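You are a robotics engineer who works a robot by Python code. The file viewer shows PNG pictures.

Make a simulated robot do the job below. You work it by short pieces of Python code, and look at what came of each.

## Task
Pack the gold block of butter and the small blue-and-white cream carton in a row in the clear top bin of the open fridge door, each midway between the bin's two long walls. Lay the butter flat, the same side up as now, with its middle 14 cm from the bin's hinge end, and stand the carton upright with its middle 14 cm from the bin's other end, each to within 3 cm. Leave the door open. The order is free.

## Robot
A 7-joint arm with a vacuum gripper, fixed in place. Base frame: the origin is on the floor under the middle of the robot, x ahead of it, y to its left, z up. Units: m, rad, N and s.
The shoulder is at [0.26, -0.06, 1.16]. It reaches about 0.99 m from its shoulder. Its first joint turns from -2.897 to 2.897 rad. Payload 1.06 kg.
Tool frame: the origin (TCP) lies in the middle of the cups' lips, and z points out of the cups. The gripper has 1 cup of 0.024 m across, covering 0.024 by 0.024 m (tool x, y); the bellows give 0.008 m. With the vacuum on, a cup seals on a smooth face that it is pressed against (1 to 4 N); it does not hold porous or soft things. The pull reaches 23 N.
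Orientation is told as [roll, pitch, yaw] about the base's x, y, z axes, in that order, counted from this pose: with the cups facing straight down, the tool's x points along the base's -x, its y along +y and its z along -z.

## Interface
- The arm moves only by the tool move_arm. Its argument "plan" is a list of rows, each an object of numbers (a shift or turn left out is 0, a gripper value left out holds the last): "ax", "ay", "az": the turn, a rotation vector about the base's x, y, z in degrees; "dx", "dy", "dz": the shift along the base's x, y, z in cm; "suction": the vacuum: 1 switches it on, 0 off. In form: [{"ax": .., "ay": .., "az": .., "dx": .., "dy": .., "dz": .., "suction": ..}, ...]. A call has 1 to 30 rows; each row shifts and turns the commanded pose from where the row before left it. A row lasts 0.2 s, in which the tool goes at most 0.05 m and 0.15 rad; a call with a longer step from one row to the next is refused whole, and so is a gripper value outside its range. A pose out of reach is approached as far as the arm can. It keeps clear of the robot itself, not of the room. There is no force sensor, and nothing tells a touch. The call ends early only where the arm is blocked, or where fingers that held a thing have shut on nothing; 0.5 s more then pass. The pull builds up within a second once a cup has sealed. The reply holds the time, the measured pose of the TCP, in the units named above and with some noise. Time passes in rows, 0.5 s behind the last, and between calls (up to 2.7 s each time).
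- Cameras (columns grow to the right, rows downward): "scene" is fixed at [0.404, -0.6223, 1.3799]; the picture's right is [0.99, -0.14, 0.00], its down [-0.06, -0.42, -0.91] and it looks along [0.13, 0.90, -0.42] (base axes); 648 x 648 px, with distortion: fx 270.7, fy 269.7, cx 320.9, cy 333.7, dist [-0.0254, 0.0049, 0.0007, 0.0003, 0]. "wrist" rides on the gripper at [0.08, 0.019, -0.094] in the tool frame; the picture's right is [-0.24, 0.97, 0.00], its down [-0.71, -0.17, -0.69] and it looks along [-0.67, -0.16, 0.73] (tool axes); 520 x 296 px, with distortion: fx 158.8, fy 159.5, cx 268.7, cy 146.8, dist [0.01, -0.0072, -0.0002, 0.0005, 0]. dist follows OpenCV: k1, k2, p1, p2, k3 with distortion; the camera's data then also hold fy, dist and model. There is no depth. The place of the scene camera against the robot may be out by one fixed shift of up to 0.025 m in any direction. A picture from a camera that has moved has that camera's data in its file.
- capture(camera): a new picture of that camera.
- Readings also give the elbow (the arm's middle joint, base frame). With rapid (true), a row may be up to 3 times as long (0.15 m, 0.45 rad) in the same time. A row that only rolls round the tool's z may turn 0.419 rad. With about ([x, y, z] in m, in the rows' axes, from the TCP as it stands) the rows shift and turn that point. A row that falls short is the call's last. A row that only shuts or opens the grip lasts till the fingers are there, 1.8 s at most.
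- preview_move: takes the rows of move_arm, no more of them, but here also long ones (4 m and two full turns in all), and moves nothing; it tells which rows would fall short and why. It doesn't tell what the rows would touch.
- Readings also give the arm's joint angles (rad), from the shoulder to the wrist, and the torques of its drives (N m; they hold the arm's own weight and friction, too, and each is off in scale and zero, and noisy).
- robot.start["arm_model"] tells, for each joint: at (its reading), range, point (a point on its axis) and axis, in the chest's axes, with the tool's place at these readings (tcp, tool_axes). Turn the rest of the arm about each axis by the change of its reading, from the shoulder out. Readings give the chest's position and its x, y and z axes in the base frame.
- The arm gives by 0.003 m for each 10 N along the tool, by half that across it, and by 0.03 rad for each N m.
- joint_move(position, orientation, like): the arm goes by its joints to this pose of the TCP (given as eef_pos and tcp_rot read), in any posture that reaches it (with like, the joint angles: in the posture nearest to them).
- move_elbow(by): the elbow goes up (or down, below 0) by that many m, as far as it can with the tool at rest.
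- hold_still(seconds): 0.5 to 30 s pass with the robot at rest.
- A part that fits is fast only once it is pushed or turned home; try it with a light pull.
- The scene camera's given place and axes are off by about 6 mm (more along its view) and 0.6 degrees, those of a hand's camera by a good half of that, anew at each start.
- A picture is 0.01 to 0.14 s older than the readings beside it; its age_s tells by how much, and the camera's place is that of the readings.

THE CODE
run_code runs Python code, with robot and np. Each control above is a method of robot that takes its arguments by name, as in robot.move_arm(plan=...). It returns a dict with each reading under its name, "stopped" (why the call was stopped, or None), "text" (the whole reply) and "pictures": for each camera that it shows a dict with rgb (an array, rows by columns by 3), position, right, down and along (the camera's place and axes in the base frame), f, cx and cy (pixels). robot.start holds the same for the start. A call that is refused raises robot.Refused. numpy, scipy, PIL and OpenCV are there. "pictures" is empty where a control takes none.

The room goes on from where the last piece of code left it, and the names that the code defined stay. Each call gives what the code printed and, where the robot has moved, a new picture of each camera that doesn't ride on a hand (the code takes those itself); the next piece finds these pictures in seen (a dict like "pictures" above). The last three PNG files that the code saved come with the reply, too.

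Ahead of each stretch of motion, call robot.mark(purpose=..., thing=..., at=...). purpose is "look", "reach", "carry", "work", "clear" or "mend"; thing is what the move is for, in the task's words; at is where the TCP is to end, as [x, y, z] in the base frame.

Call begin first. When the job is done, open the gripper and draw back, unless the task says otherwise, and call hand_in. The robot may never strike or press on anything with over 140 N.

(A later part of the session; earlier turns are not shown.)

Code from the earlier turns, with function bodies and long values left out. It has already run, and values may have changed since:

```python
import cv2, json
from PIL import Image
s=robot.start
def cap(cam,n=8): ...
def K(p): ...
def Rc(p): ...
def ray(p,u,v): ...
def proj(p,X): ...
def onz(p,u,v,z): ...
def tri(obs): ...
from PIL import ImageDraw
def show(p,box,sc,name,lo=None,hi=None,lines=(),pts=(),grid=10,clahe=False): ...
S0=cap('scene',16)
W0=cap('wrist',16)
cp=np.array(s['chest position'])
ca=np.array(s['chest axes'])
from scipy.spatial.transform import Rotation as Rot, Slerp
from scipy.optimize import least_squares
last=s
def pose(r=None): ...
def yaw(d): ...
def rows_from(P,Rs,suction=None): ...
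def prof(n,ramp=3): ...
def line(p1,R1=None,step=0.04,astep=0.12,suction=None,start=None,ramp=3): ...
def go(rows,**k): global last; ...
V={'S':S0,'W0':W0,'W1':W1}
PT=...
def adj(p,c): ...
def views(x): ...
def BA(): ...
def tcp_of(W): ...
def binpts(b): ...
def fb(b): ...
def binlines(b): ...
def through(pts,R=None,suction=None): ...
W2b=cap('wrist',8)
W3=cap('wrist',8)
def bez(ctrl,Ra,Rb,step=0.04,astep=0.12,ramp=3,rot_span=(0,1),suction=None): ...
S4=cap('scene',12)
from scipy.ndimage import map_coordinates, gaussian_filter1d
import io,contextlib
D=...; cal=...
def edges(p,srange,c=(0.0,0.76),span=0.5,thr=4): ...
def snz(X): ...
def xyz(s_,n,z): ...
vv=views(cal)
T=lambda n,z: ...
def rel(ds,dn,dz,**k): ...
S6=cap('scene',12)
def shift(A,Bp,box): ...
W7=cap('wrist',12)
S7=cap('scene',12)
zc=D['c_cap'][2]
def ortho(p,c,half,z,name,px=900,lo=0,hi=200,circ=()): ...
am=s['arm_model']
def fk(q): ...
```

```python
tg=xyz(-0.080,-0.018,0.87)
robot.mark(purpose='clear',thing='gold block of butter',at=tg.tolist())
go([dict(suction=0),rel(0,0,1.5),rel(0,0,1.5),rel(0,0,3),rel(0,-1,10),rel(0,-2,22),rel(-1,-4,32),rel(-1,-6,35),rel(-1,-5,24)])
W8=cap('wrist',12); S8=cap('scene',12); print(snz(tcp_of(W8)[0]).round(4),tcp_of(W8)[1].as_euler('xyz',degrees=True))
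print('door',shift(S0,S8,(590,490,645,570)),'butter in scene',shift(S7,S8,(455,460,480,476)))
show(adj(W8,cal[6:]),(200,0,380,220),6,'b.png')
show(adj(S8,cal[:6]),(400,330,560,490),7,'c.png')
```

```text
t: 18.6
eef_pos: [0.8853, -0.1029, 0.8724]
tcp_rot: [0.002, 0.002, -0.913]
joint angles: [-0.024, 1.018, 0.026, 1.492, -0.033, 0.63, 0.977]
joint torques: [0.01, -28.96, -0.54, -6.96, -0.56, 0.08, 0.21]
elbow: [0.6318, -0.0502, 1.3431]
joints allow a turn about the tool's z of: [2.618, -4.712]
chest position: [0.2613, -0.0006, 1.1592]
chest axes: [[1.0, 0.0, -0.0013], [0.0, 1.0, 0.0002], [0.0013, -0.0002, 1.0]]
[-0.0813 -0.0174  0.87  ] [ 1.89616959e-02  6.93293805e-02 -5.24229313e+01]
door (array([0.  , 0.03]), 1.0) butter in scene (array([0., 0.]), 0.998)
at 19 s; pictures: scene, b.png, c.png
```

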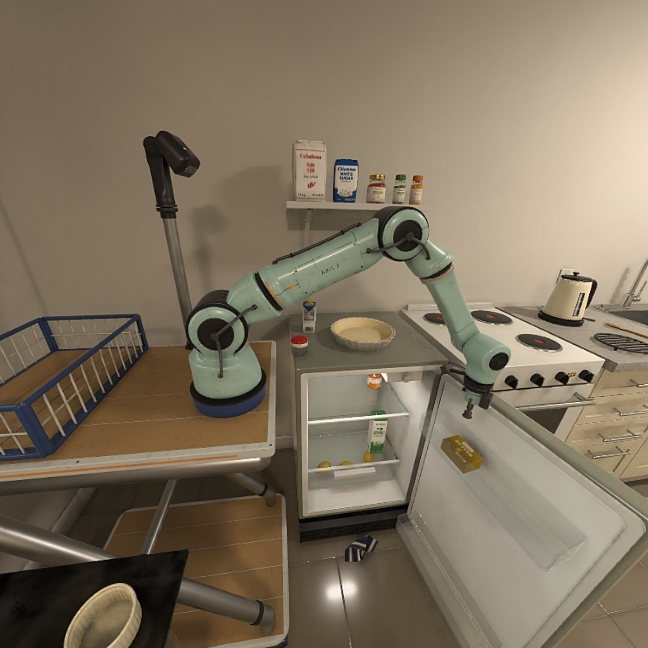

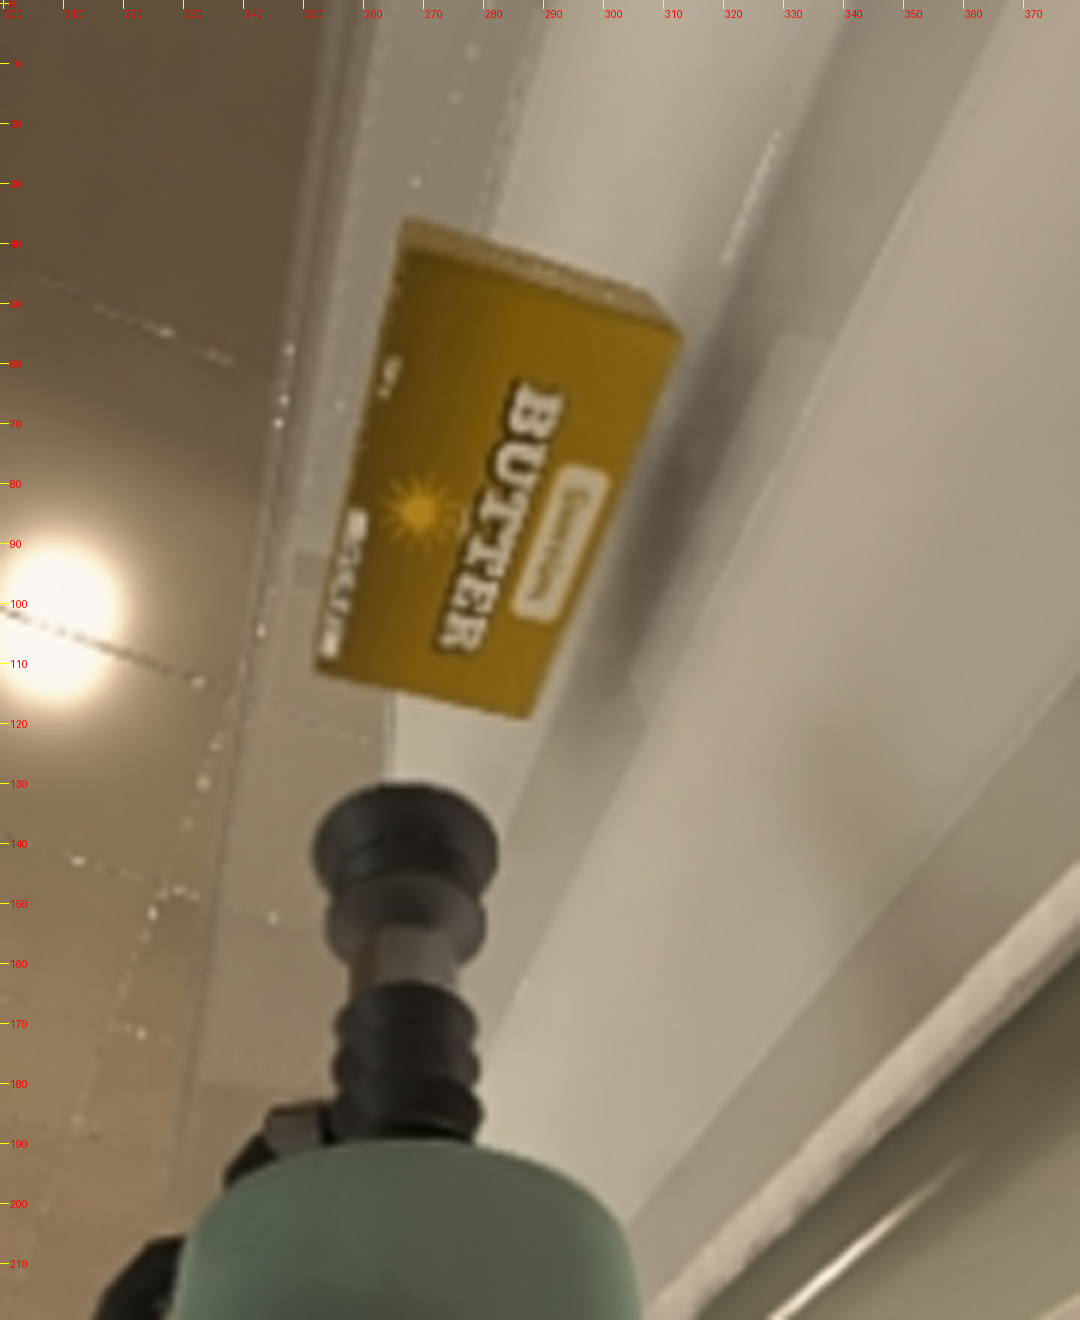

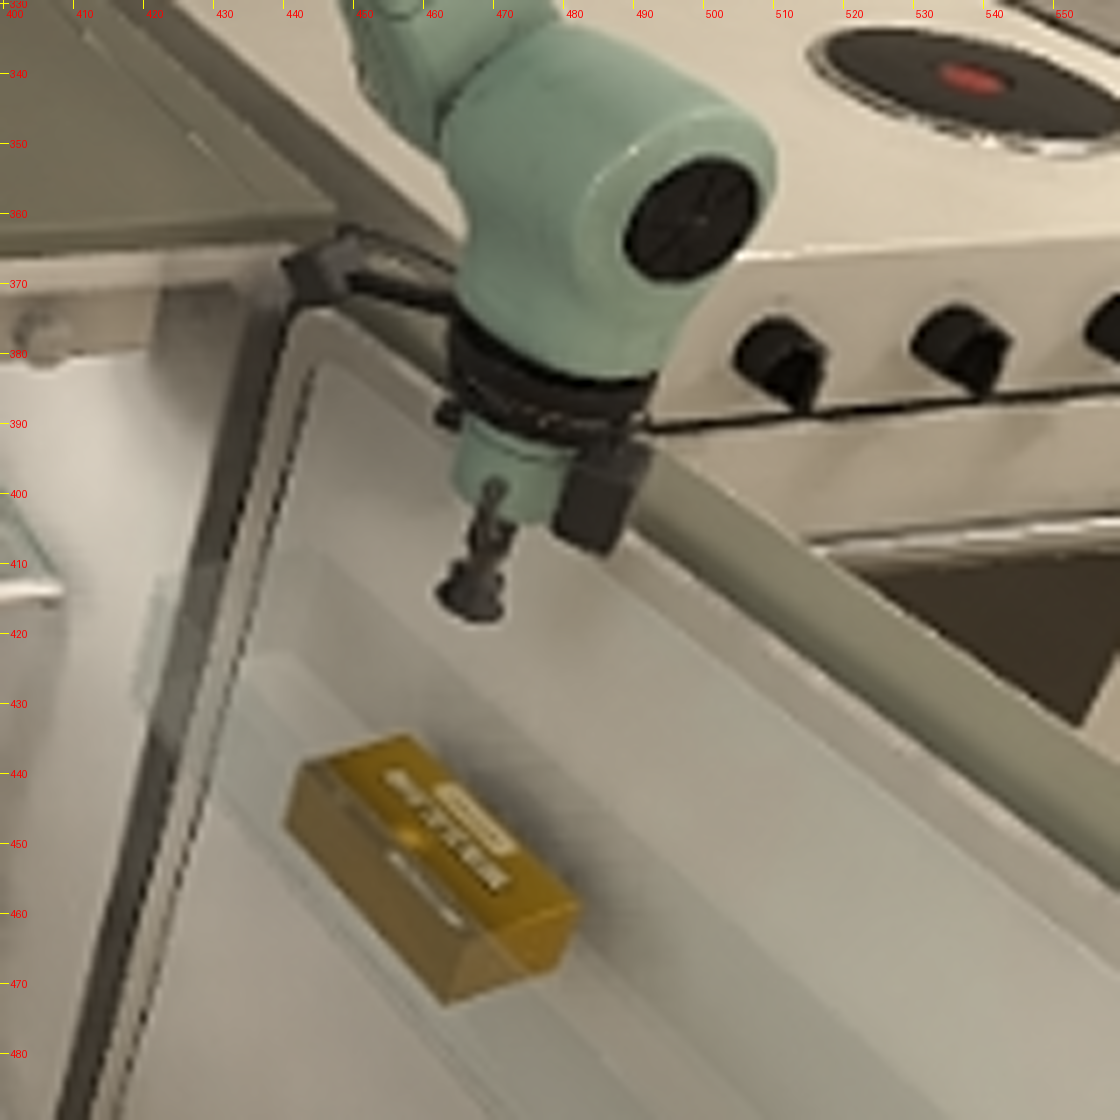

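```python
p,R=tcp_of(W8)
hov=np.array([0.5060,0.4524,1.078])
rows,P=bez([p,[0.85,-0.07,1.06],[0.56,0.38,1.15],hov],R,yaw(18.5),step=0.045,rot_span=(0.08,0.95))
pv=robot.preview_move(plan=rows)['text']; print(len(rows),pv,P.round(3)[-8:])
if 'every row' in pv:
    robot.mark(purpose='reach',thing='blue-and-white cream carton',at=[0.506,0.4524,1.037])
    go(rows)
    W9=cap('wrist',16); S9=cap('scene',12); print(tcp_of(W9)[0].round(4),tcp_of(W9)[1].as_euler('xyz',degrees=True))
    w9=adj(W9,cal[6:])
    show(w9,(0,0,520,296),3,'a.png',grid=20)
    show(w9,(205,45,335,175),9,'b.png',0,200)
    ortho(w9,D['c_cap'],0.05,zc,'c.png',circ=[(*tcp_of(W9)[0][:2],0.012)])
```

```text
20 every row is in reach [[0.642 0.252 1.094]
 [0.618 0.287 1.099]
 [0.594 0.323 1.102]
 [0.57  0.359 1.103]
 [0.546 0.395 1.1  ]
 [0.524 0.427 1.093]
 [0.511 0.446 1.084]
 [0.506 0.452 1.078]]
t: 23.7
eef_pos: [0.5041, 0.4515, 1.0805]
tcp_rot: [0.001, 0.0, 0.322]
joint angles: [-0.969, 0.567, 0.375, 1.761, -0.265, 0.86, 1.143]
joint torques: [-0.42, -23.7, 1.41, -7.88, -0.59, -0.09, 0.15]
elbow: [0.3924, 0.1546, 1.4906]
joints allow a turn about the tool's z of: [2.269, -4.887]
chest position: [0.261, 0.0021, 1.1597]
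chest axes: [[1.0, 0.0001, -0.0009], [-0.0001, 1.0, -0.0006], [0.0009, 0.0006, 1.0]]
[0.505  0.4523 1.0794] [ 0.03712955 -0.16369098 18.34692174]
at 24 s; pictures: scene, a.png, b.png, c.png
```

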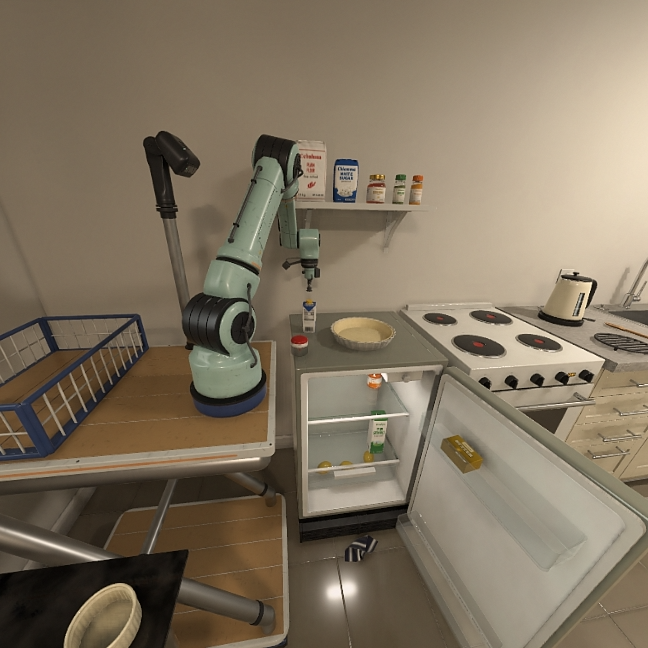

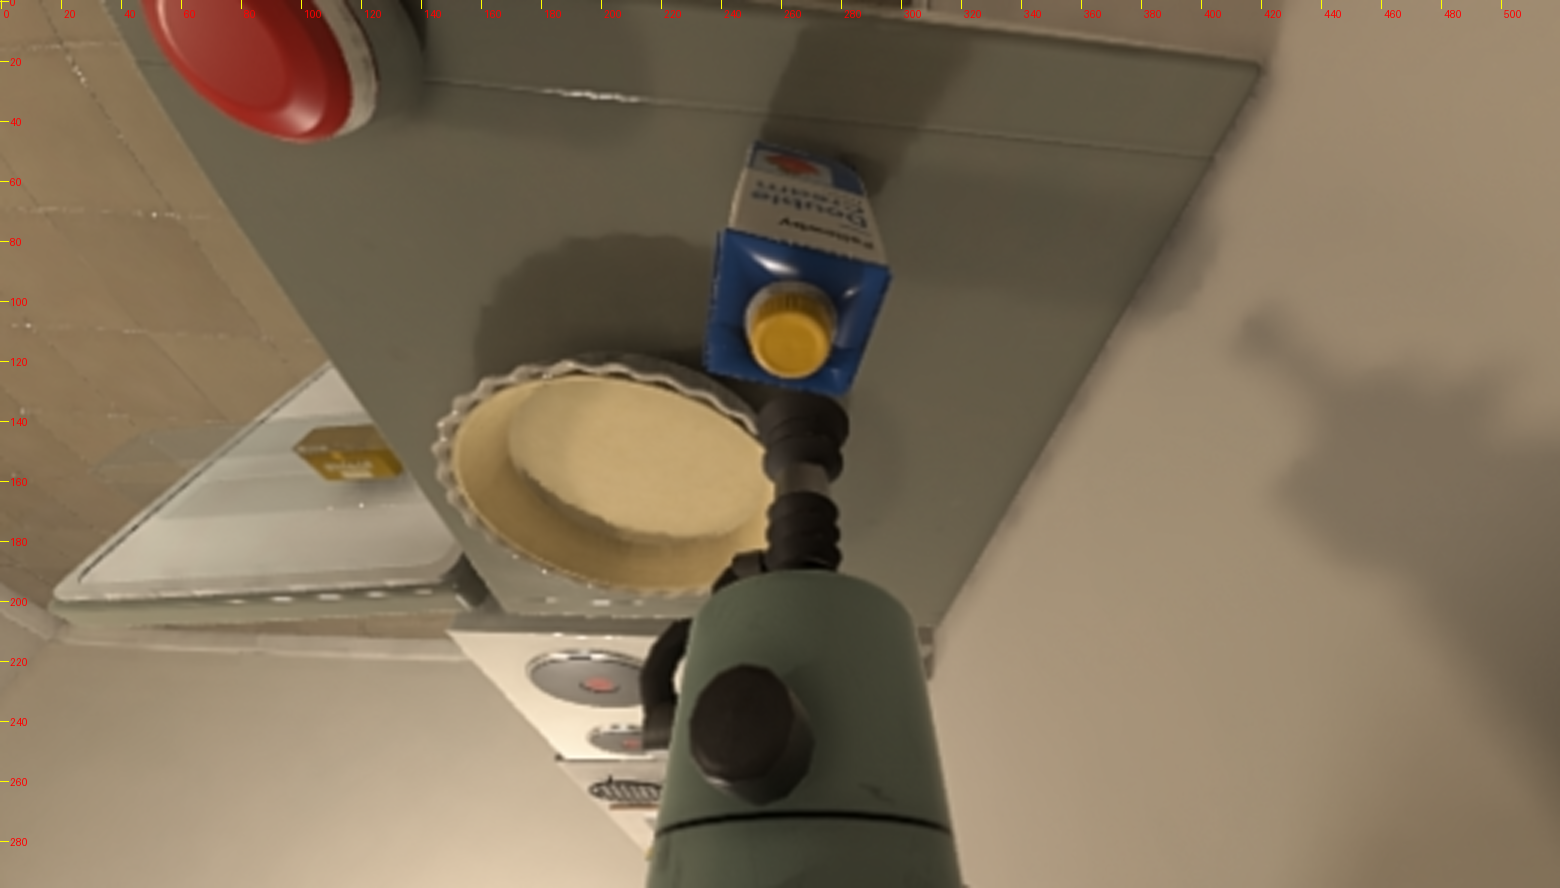

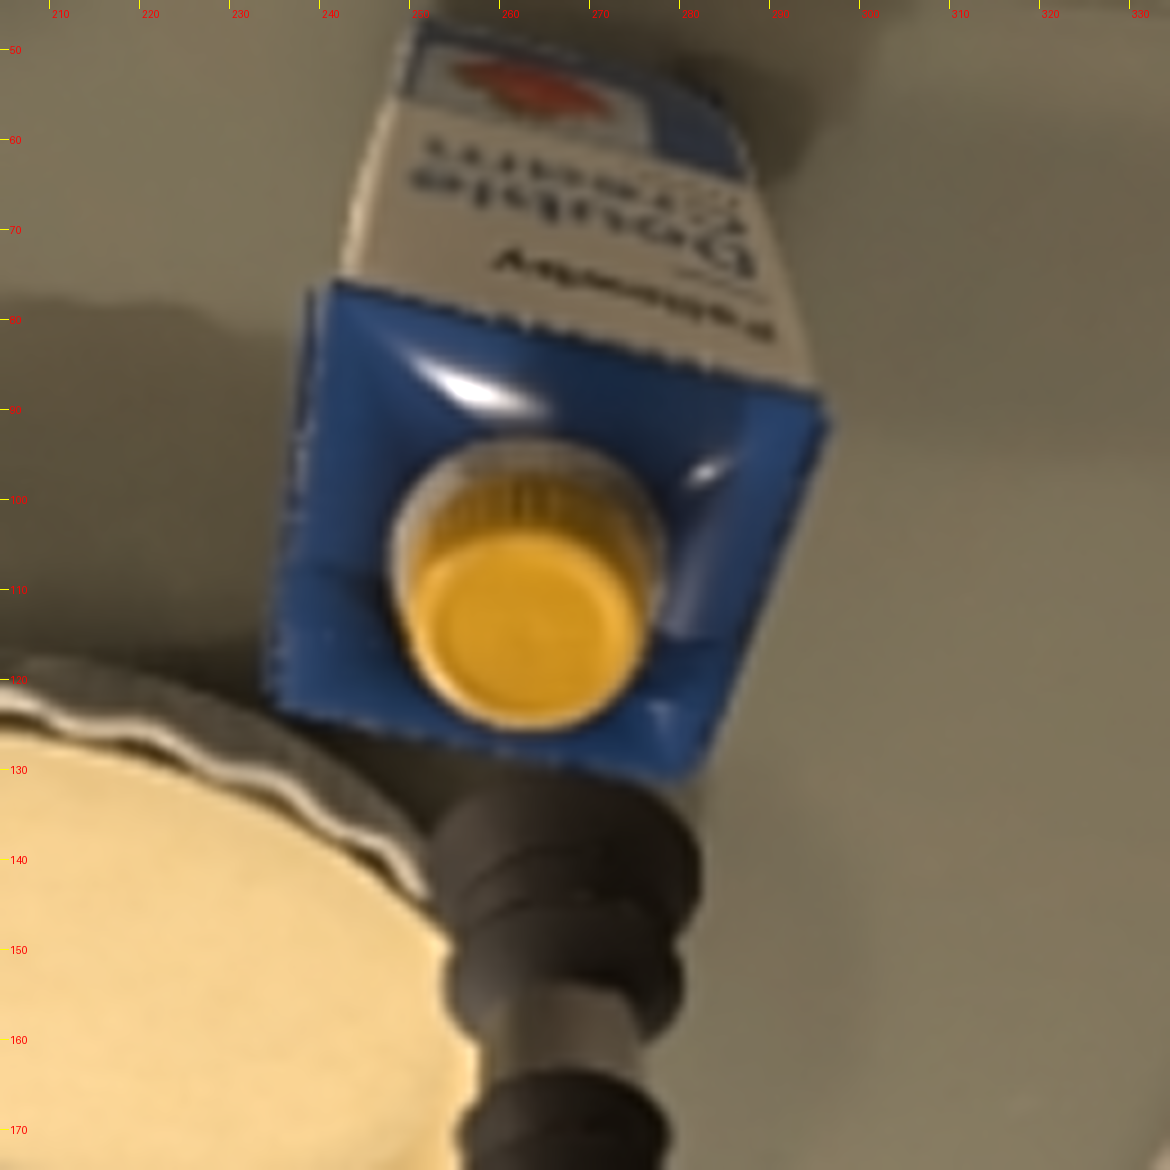

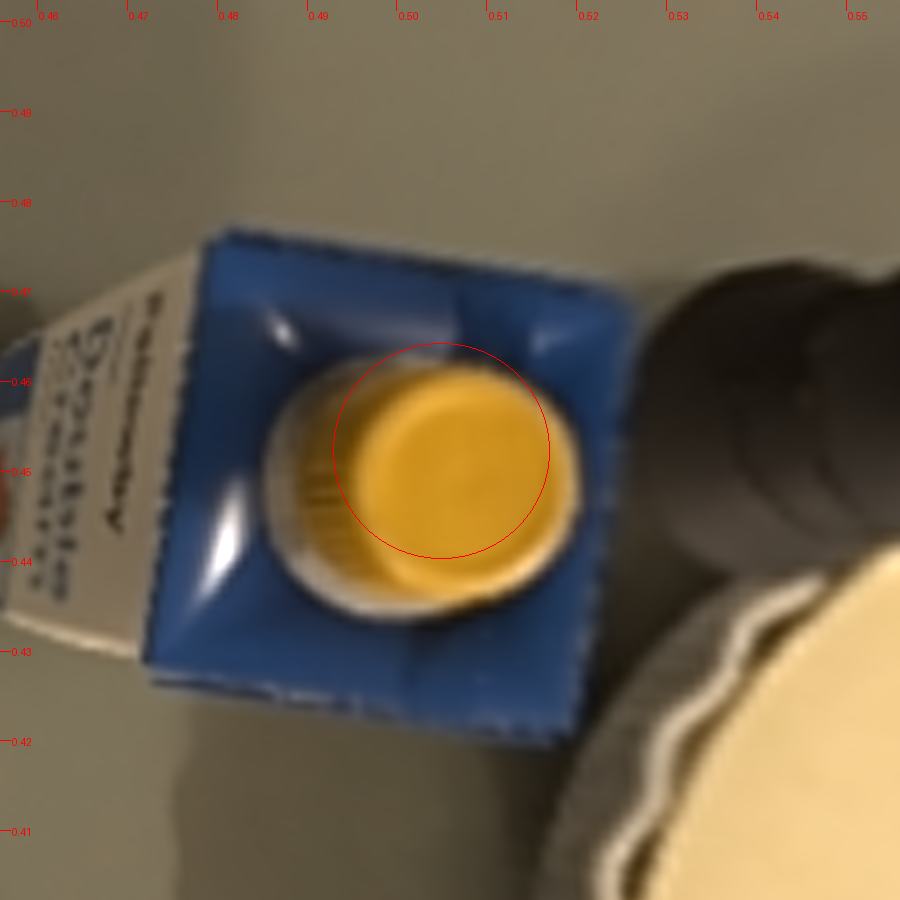

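```python
V['W9']=W9
for n,uv in {'c_cap':(263.3,114.7),'c_fl':(240,75.3),'c_fr':(234.5,123),'c_bl':(296,88.3),'c_br':(281,132.3),'c_flb':(250.5,46.5),'fr_bl':(420.3,20.3),'st1':(149,209.5),'r1':(199.5,227.3)}.items(): PT[n]['W9']=uv
with contextlib.redirect_stdout(io.StringIO()) as f_: cal,vv,D=BA()
print('\n'.join(l for l in f_.getvalue().split('\n') if l.startswith(('c_','S','W','fr','st','r1')) or l[:1].isdigit()))
print(cal.round(4))
for z in (1.036,1.038,1.040,1.042): print(onz(vv['W9'],263.3,114.7,z).round(4))
print(proj(vv['W9'],tcp_of(W9)[0]))
show(adj(S9,cal[:6]),(290,270,330,340),16,'a.png',0,200,pts=[tcp_of(W9)[0],D['c_cap']],grid=5)
```

```text
21.77572615081294 [-0.0146 -0.0026  0.0009 -0.0027 -0.013   0.0187  0.0017  0.0001 -0.0008
fr_corner [0.9728 0.1439 0.9036] [[0.1, -0.1], [-0.2, -0.3], [0.2, 0.3]]
r1 [1.1465 0.2189 0.9174] [[0.1, 0.1], [0.0, -0.4], [-0.0, 0.8]]
st1 [1.0097 0.0671 0.9087] [[0.3, 0.2], [0.1, -0.4], [0.7, 0.0], [-0.5, 0.6]]
st2 [1.5609 0.065  0.9088] [[0.0, 0.4], [0.3, 0.0]]
c_tip [0.5015 0.4202 0.9998] [[0.2, 0.2], [-0.2, 0.3], [0.2, -0.1]]
c_bl [0.4832 0.4785 1.0256] [[0.6, -0.3], [-0.0, -0.0], [0.0, -0.1]]
c_br [0.5365 0.4714 1.0258] [[-0.3, -0.1], [-0.2, 0.3], [0.1, -0.2]]
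c_fl [0.4756 0.4258 1.0256] [[-0.2, -0.1], [-0.1, 0.1], [0.0, -0.1]]
c_fr [0.5278 0.4175 1.0252] [[-0.2, 0.2], [-0.1, 0.4], [0.0, -0.2]]
c_cap [0.5054 0.4488 1.0401] [[-0.1, -0.2], [-0.1, 0.3], [0.0, -0.2]]
c_bar [0.5013 0.4209 0.9226] [[0.0, -0.1], [0.0, -0.1], [-0.0, 0.0]]
c_flb [0.477  0.4268 0.9042] [[-0.1, -0.0], [-0.1, -0.3], [-0.1, 0.3], [0.1, -0.2]]
c_frb [0.5266 0.4191 0.9037] [[0.1, 0.3], [-0.4, 0.3], [0.3, -0.1]]
fr_bl [0.428  0.6555 0.9027] [[0.1, -0.0], [0.3, -0.3], [-0.1, 0.2]]
fr_fl [0.4266 0.1464 0.902 ] [[0.2, -0.2], [0.4, -0.2], [-0.2, 0.1]]
S [0. 0.]
S [-0.3  0.4]
W0 [0.1 0.1]
S [-0.2 -0.2]
[-0.0146 -0.0026  0.0009 -0.0027 -0.013   0.0187  0.0017  0.0001 -0.0008
 -0.0015 -0.0079 -0.0065]
[0.5082 0.4489 1.036 ]
[0.5069 0.4488 1.038 ]
[0.5057 0.4488 1.04  ]
[0.5044 0.4487 1.042 ]
[[267.14834956 141.12948171]]
at 24 s; pictures: a.png
```

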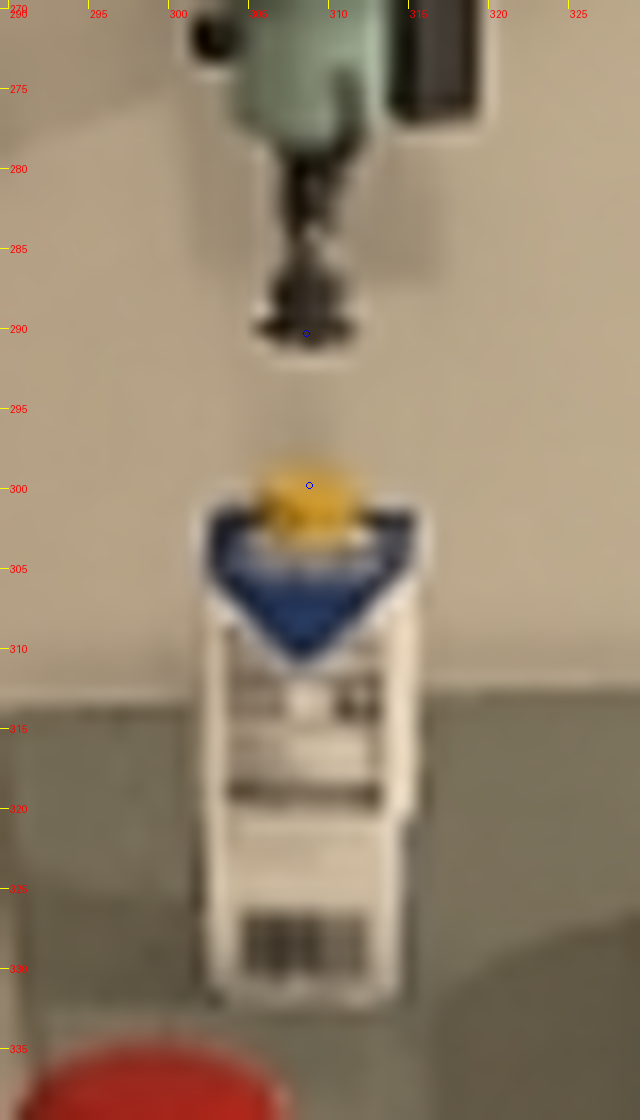

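```python
go([dict(dx=0.03,dy=-0.17,dz=-0.8),dict(dx=0.03,dy=-0.18,dz=-1.3),dict(dz=-0.85)])
W10=cap('wrist',16); print(tcp_of(W10)[0].round(4),tcp_of(W10)[1].as_euler('xyz',degrees=True))
w10=adj(W10,cal[6:]); print('tool shift',shift(W9,W10,(235,215,275,270)),shift(W0,W10,(235,215,275,270)))
show(w10,(205,45,335,175),9,'b.png',0,200,pts=[D[k] for k in ['c_cap','c_fl','c_fr','c_bl','c_br']])
ortho(w10,D['c_cap'],0.04,1.040,'c.png',circ=[(*tcp_of(W10)[0][:2],0.012)])
```

```text
t: 24.8
eef_pos: [0.5056, 0.4498, 1.0498]
tcp_rot: [-0.001, 0.0, 0.322]
joint angles: [-0.981, 0.607, 0.353, 1.789, -0.284, 0.792, 1.155]
joint torques: [0.35, -24.2, 1.27, -7.57, -0.57, -0.09, 0.16]
elbow: [0.3992, 0.1679, 1.4783]
joints allow a turn about the tool's z of: [2.793, -4.887]
chest position: [0.261, 0.0021, 1.1597]
chest axes: [[1.0, 0.0, -0.0009], [0.0, 1.0, -0.0007], [0.0009, 0.0007, 1.0]]
[0.5054 0.4492 1.0473] [-0.01856677 -0.209074   18.36631876]
tool shift (array([ 0.03, -0.01]), 0.999) (array([ 0.07, -0.29]), 0.85)
at 25 s; pictures: scene, b.png, c.png
```

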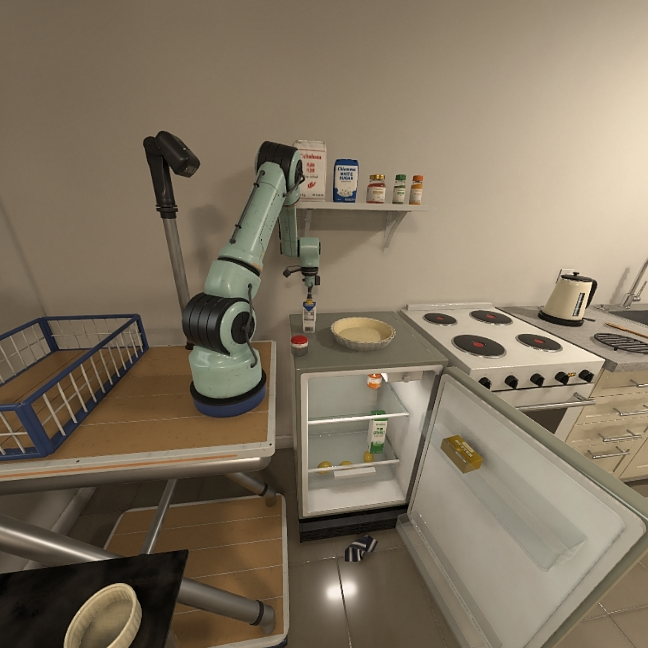

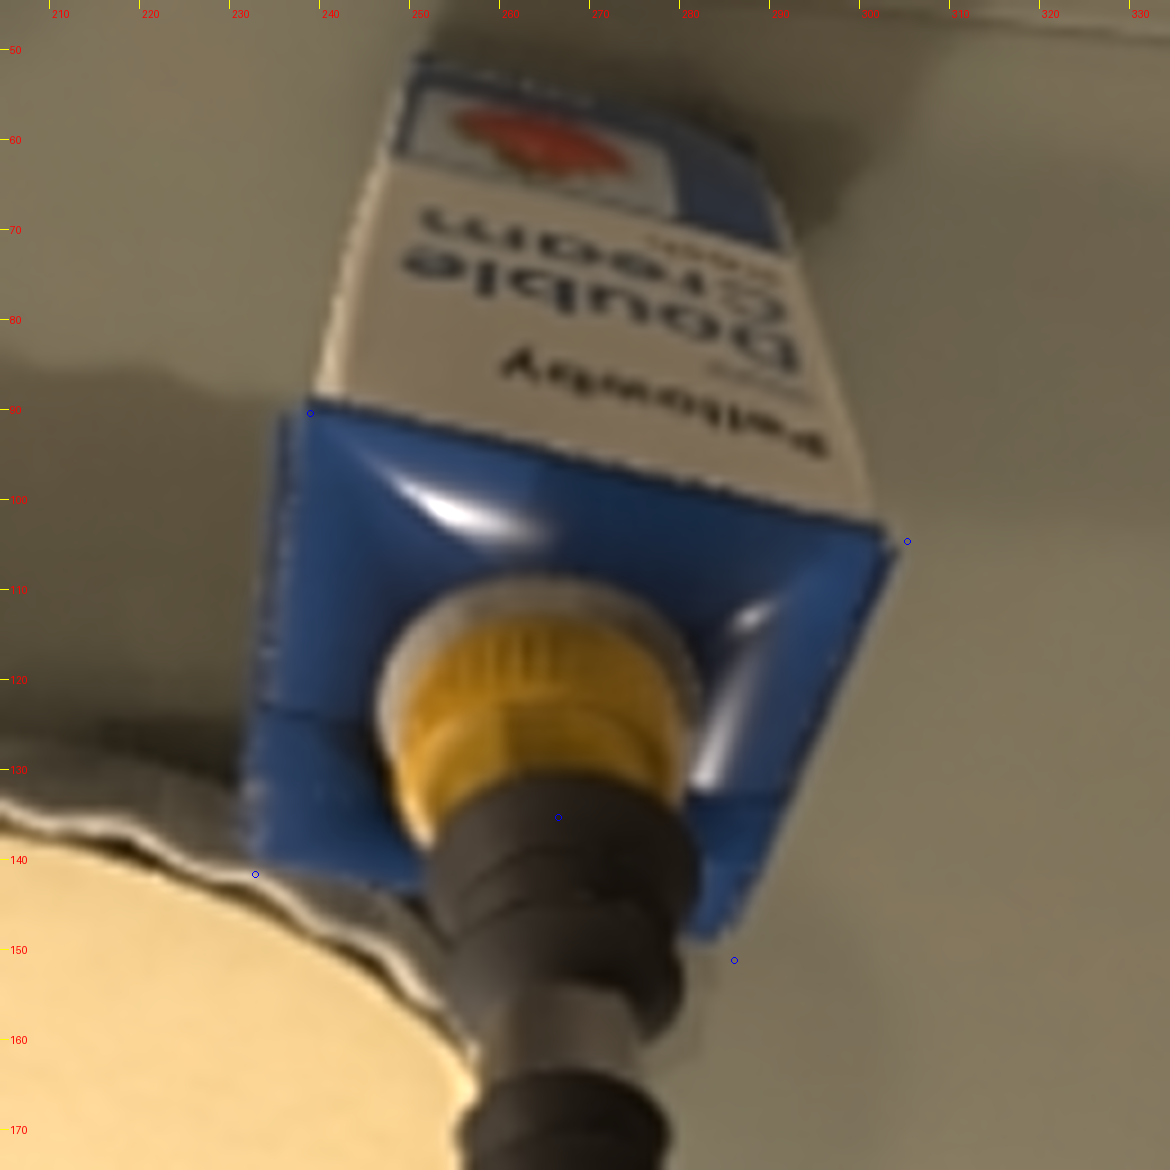

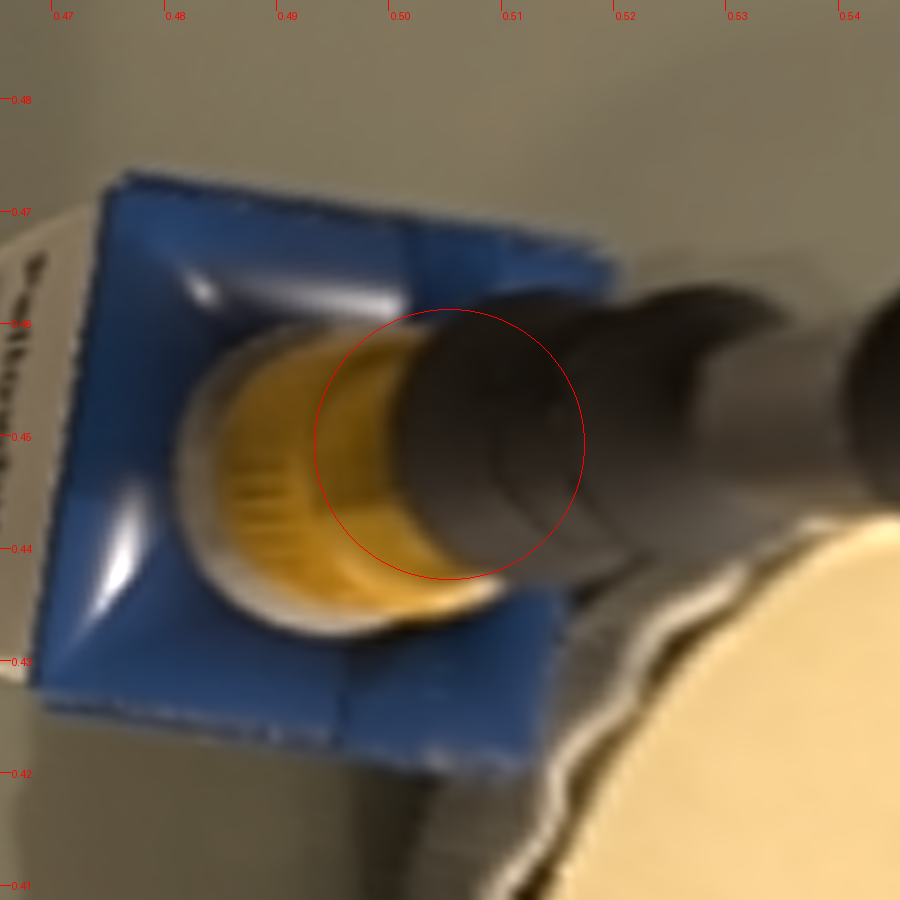

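```python
def samp(p,X):
    q=proj(p,X); return np.stack([map_coordinates(p['rgb'][...,c],[q[:,1],q[:,0]],order=1) for c in range(3)],-1)
cc=np.mean([D[k] for k in ['c_fl','c_fr','c_bl','c_br']],0); a=np.radians(-8.5); e1=np.array([np.cos(a),np.sin(a),0]); e2=np.array([-np.sin(a),np.cos(a),0]); print(cc)
g=np.mgrid[-.033:.033:.0005,-.033:.033:.0005].reshape(2,-1).T
m=((abs(g[:,0])>.022)|(abs(g[:,1])>.023))&~((g[:,0]>.012))
X=cc+g[m,0:1]*e1+g[m,1:2]*e2
def bl(I): return (I[:,2]-I[:,0])/(I.sum(1)+30)
ref=bl(samp(vv['W9'],X))
def f(t):
    q=dict(w10); q['position']=w10['position']+t/1000; return bl(samp(q,X))-ref
o=least_squares(f,[1,1,1.],diff_step=0.05,loss='soft_l1',f_scale=.05); print('camera shift mm',o.x)
w10c=dict(w10); w10c['position']=w10['position']+o.x/1000; tc=tcp_of(W10)[0]+o.x/1000; print(tc)
ortho(w10c,D['c_cap'],0.025,1.040,'a.png',circ=[(*tc[:2],0.012),(0.5056,0.4488,0.0128)])
ortho(vv['W9'],D['c_cap'],0.025,1.040,'b.png',circ=[(0.5056,0.4488,0.0128)])
S10=cap('scene',16)
show(adj(S10,cal[:6]),(295,280,325,315),26,'c.png',0,200,pts=[tc,D['c_cap']],grid=5)
```

```text
[0.50575958 0.44830779 1.02555776]
camera shift mm [0.71413638 1.56568092 1.80227449]
[0.50609175 0.45080117 1.04909579]
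at 25 s; pictures: a.png, b.png, c.png
```

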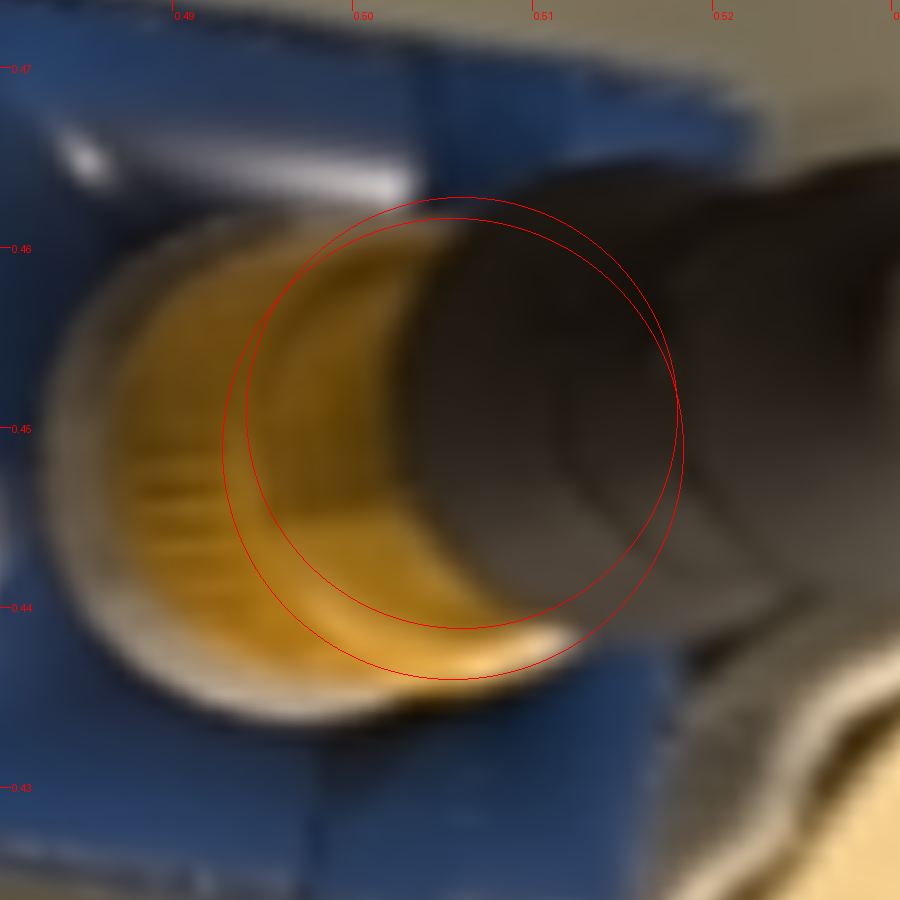

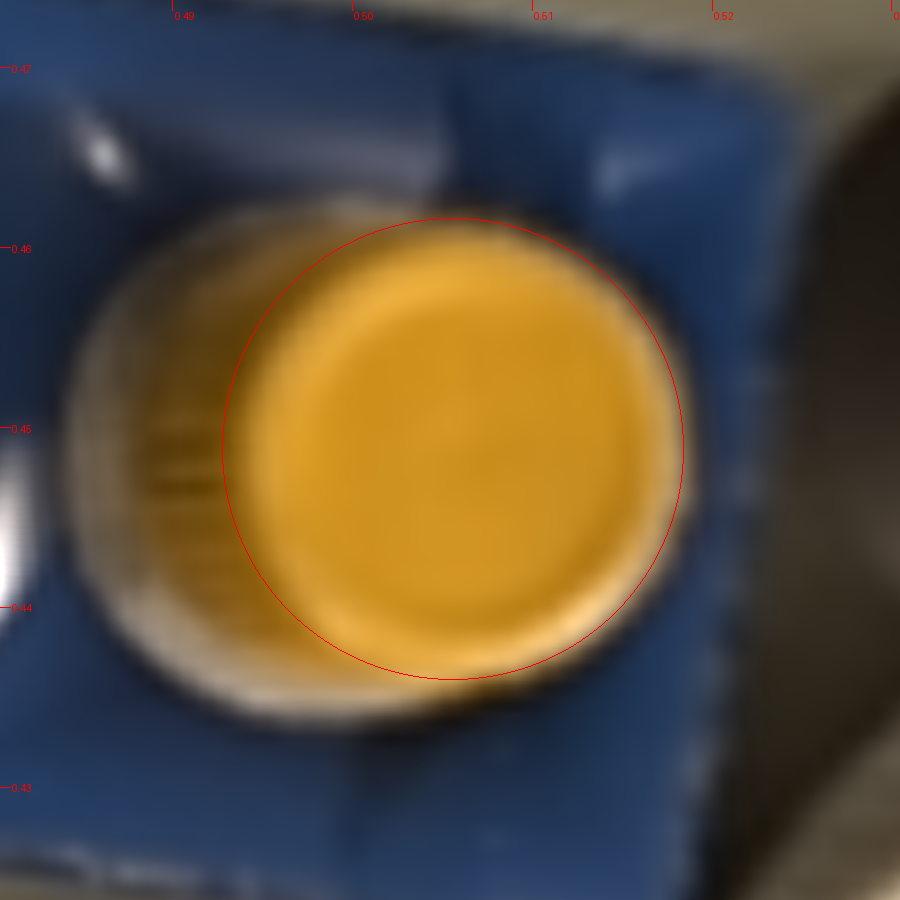

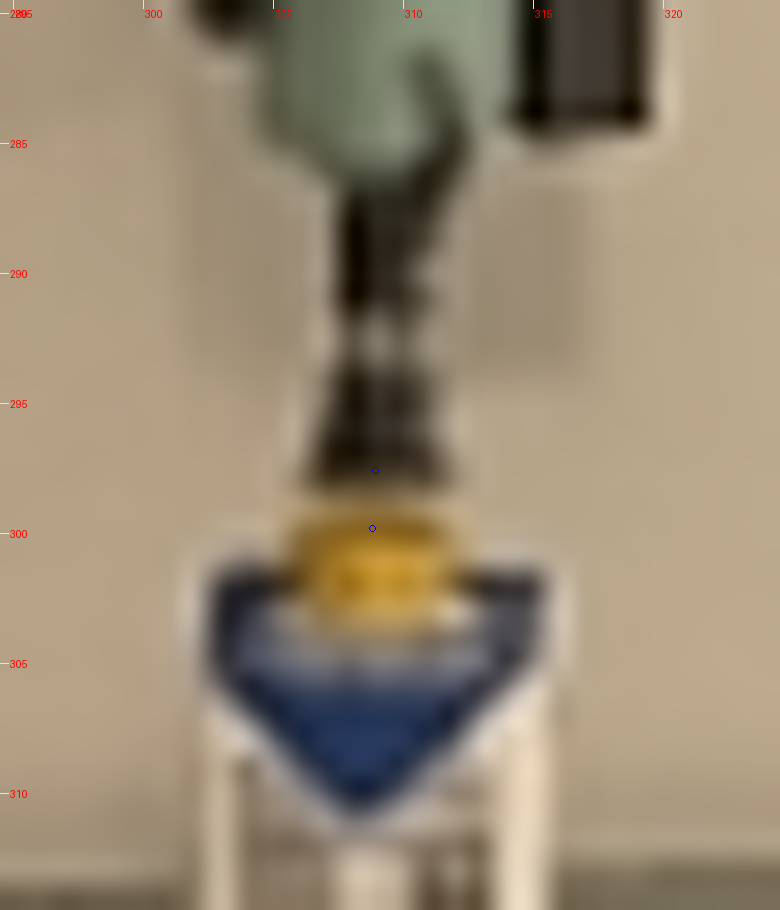

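```python
go([dict(dx=-0.01,dy=-0.16,dz=-0.25),dict(dy=-0.06,dz=-0.3),dict(dz=-0.25),dict(dz=-0.2,suction=1),dict(dz=-0.15)])
W11=cap('wrist',16); print(tcp_of(W11)[0].round(4),tcp_of(W11)[1].as_euler('xyz',degrees=True))
def refine(W):
    w=adj(W,cal[6:])
    def f(t):
        q=dict(w); q['position']=w['position']+t/1000; return bl(samp(q,X))-ref
    o=least_squares(f,[1,1,1.],diff_step=0.05,loss='soft_l1',f_scale=.05)
    w['position']=w['position']+o.x/1000; return w,tcp_of(W)[0]+o.x/1000
w11,tc=refine(W11); print(tc)
show(w11,(205,45,335,175),8,'b.png',0,200)
ortho(w11,D['c_cap'],0.025,1.040,'a.png',circ=[(*tc[:2],0.012)])
S11=cap('scene',16)
show(adj(S11,cal[:6]),(295,280,325,315),26,'c.png',0,200,grid=5)
```

```text
t: 26.0
eef_pos: [0.504, 0.4464, 1.0399]
tcp_rot: [0.001, 0.0, 0.322]
joint angles: [-0.965, 0.618, 0.37, 1.81, -0.309, 0.768, 1.176]
joint torques: [-1.29, -8.02, 0.31, 0.19, 0.78, -0.01, 0.23]
elbow: [0.3983, 0.1698, 1.4772]
joints allow a turn about the tool's z of: [2.793, -4.887]
chest position: [0.26, 0.0002, 1.1596]
chest axes: [[1.0, 0.0, -0.0007], [0.0, 1.0, -0.0001], [0.0007, 0.0001, 1.0]]
[0.5054 0.4463 1.0398] [ 0.04500698 -0.22289312 18.37007092]
[0.50509015 0.44781242 1.0393626 ]
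at 26 s; pictures: scene, b.png, a.png, c.png
```

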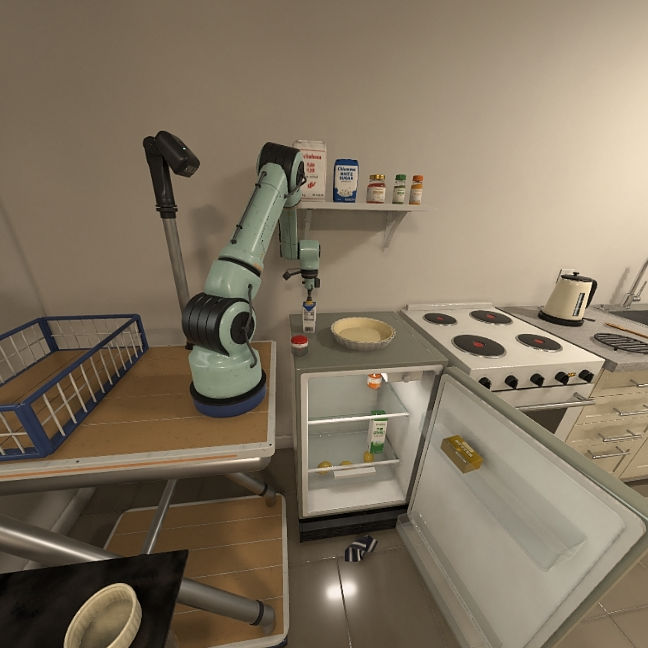

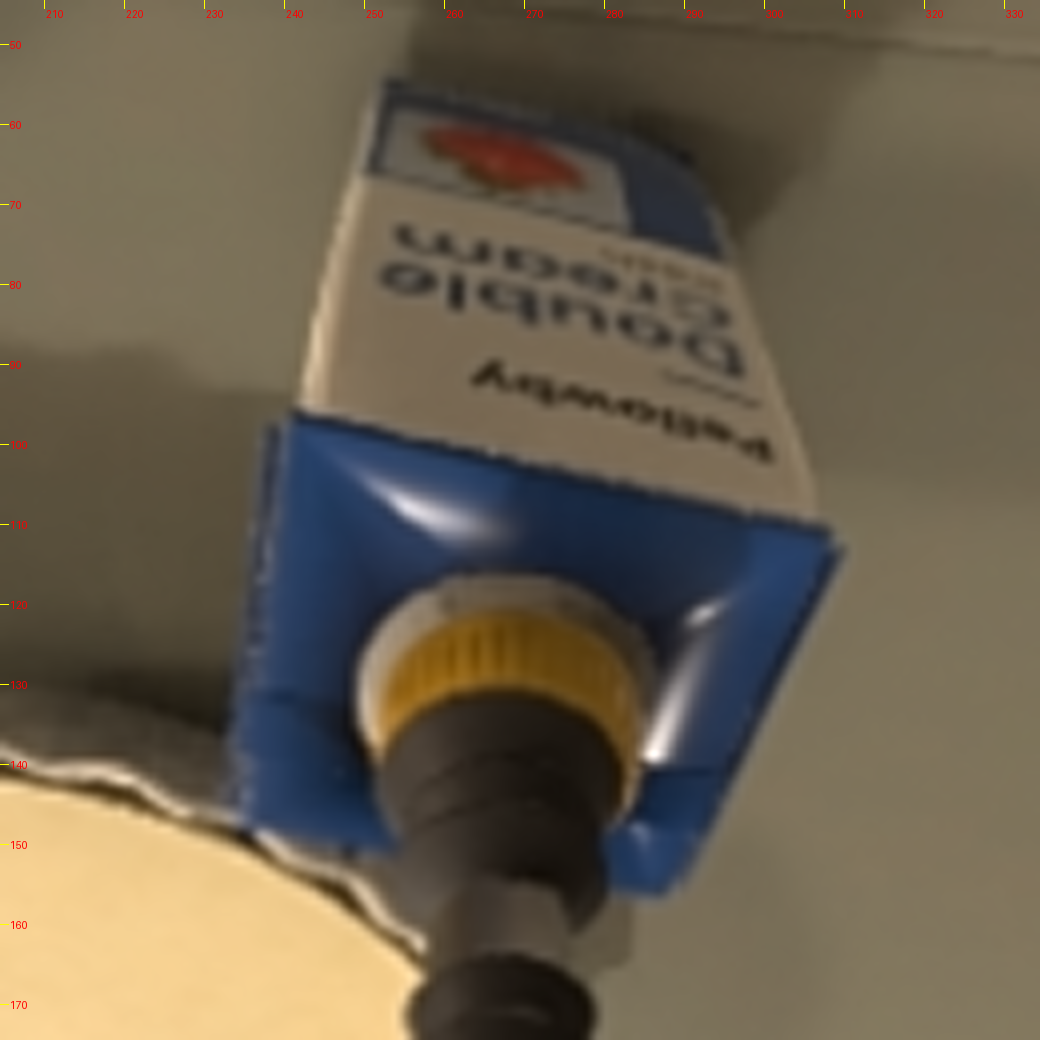

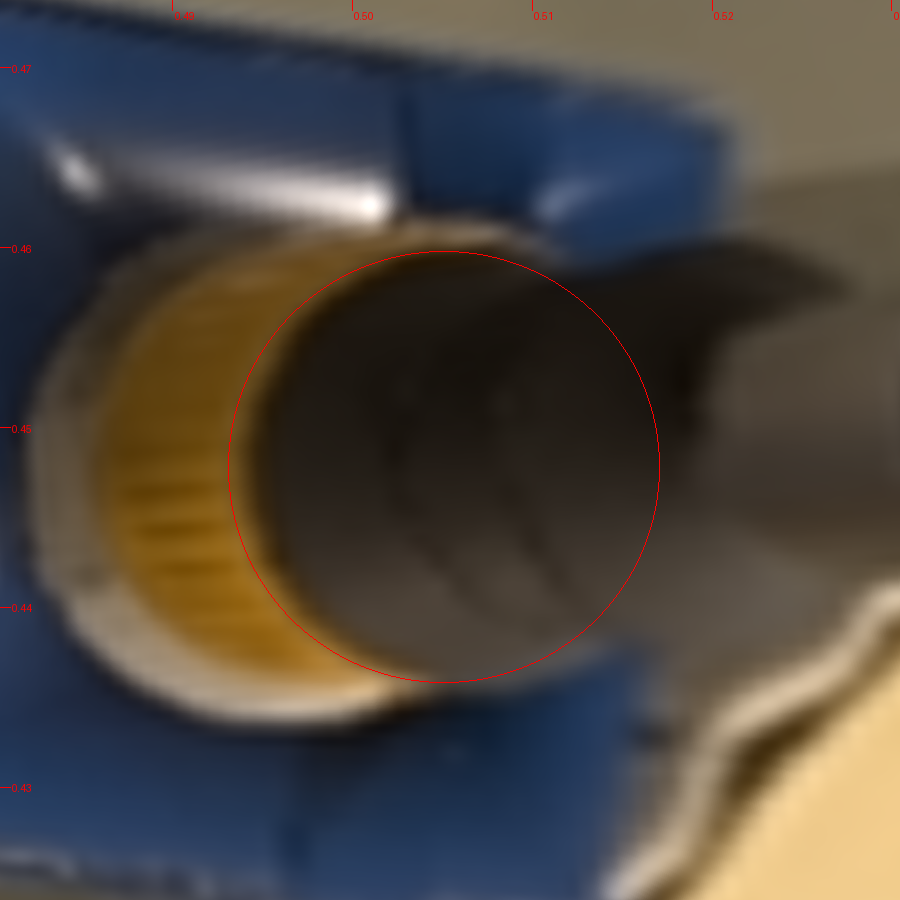

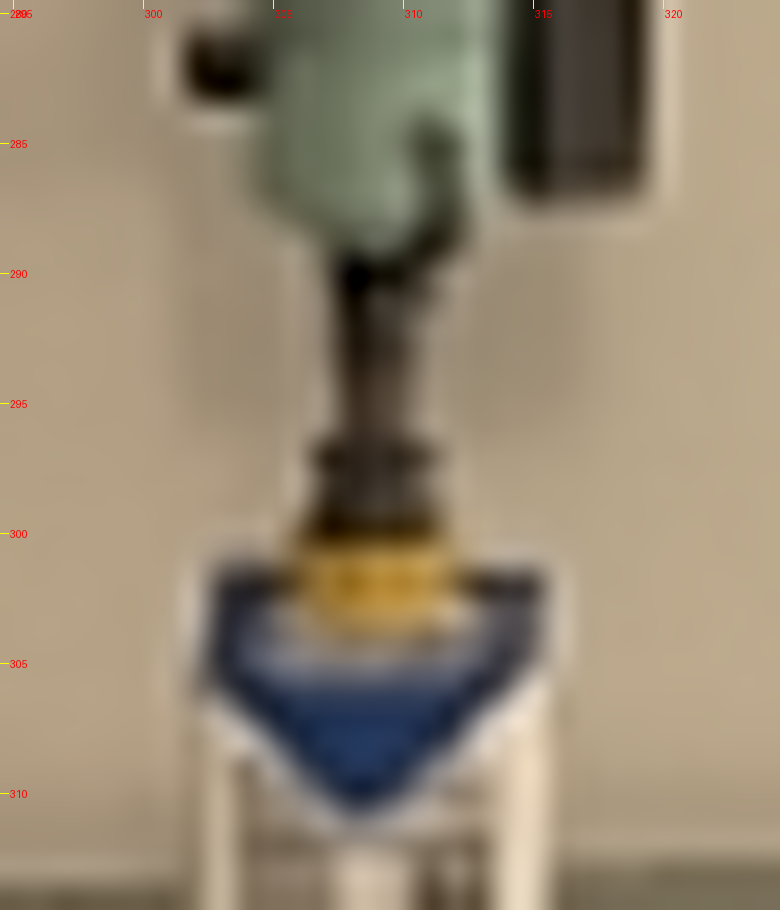

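```python
robot.mark(purpose='carry',thing='blue-and-white cream carton',at=xyz(0.071,0.0015,0.841).tolist())
go([dict(dz=0,suction=1),dict(dz=0.2),dict(dz=0.5),dict(dz=0.8),dict(dz=0.7)])
W12=cap('wrist',12); S12=cap('scene',8); print(tcp_of(W12)[0].round(4),tcp_of(W12)[1].as_euler('xyz',degrees=True))
show(W12,(205,45,335,175),7,'b.png',0,200)
show(S12,(280,260,340,350),11,'c.png',0,200)
print('in hand',shift(W11,W12,(252,60,300,104)))
```

```text
t: 27.7
eef_pos: [0.506, 0.4469, 1.061]
tcp_rot: [0.001, 0.0, 0.322]
joint angles: [-0.955, 0.592, 0.382, 1.791, -0.291, 0.813, 1.161]
joint torques: [-0.72, -11.41, 0.68, -1.62, 0.46, -0.17, 0.17]
elbow: [0.3982, 0.1635, 1.4835]
joints allow a turn about the tool's z of: [2.793, -4.887]
chest position: [0.2601, 0.0004, 1.1595]
chest axes: [[1.0, 0.0, -0.0007], [0.0, 1.0, -0.0002], [0.0007, 0.0002, 1.0]]
[0.5071 0.4476 1.0601] [ 0.02164333 -0.23107533 18.32999845]
in hand (array([-0.28, -0.19]), 0.98)
at 28 s; pictures: scene, b.png, c.png
```

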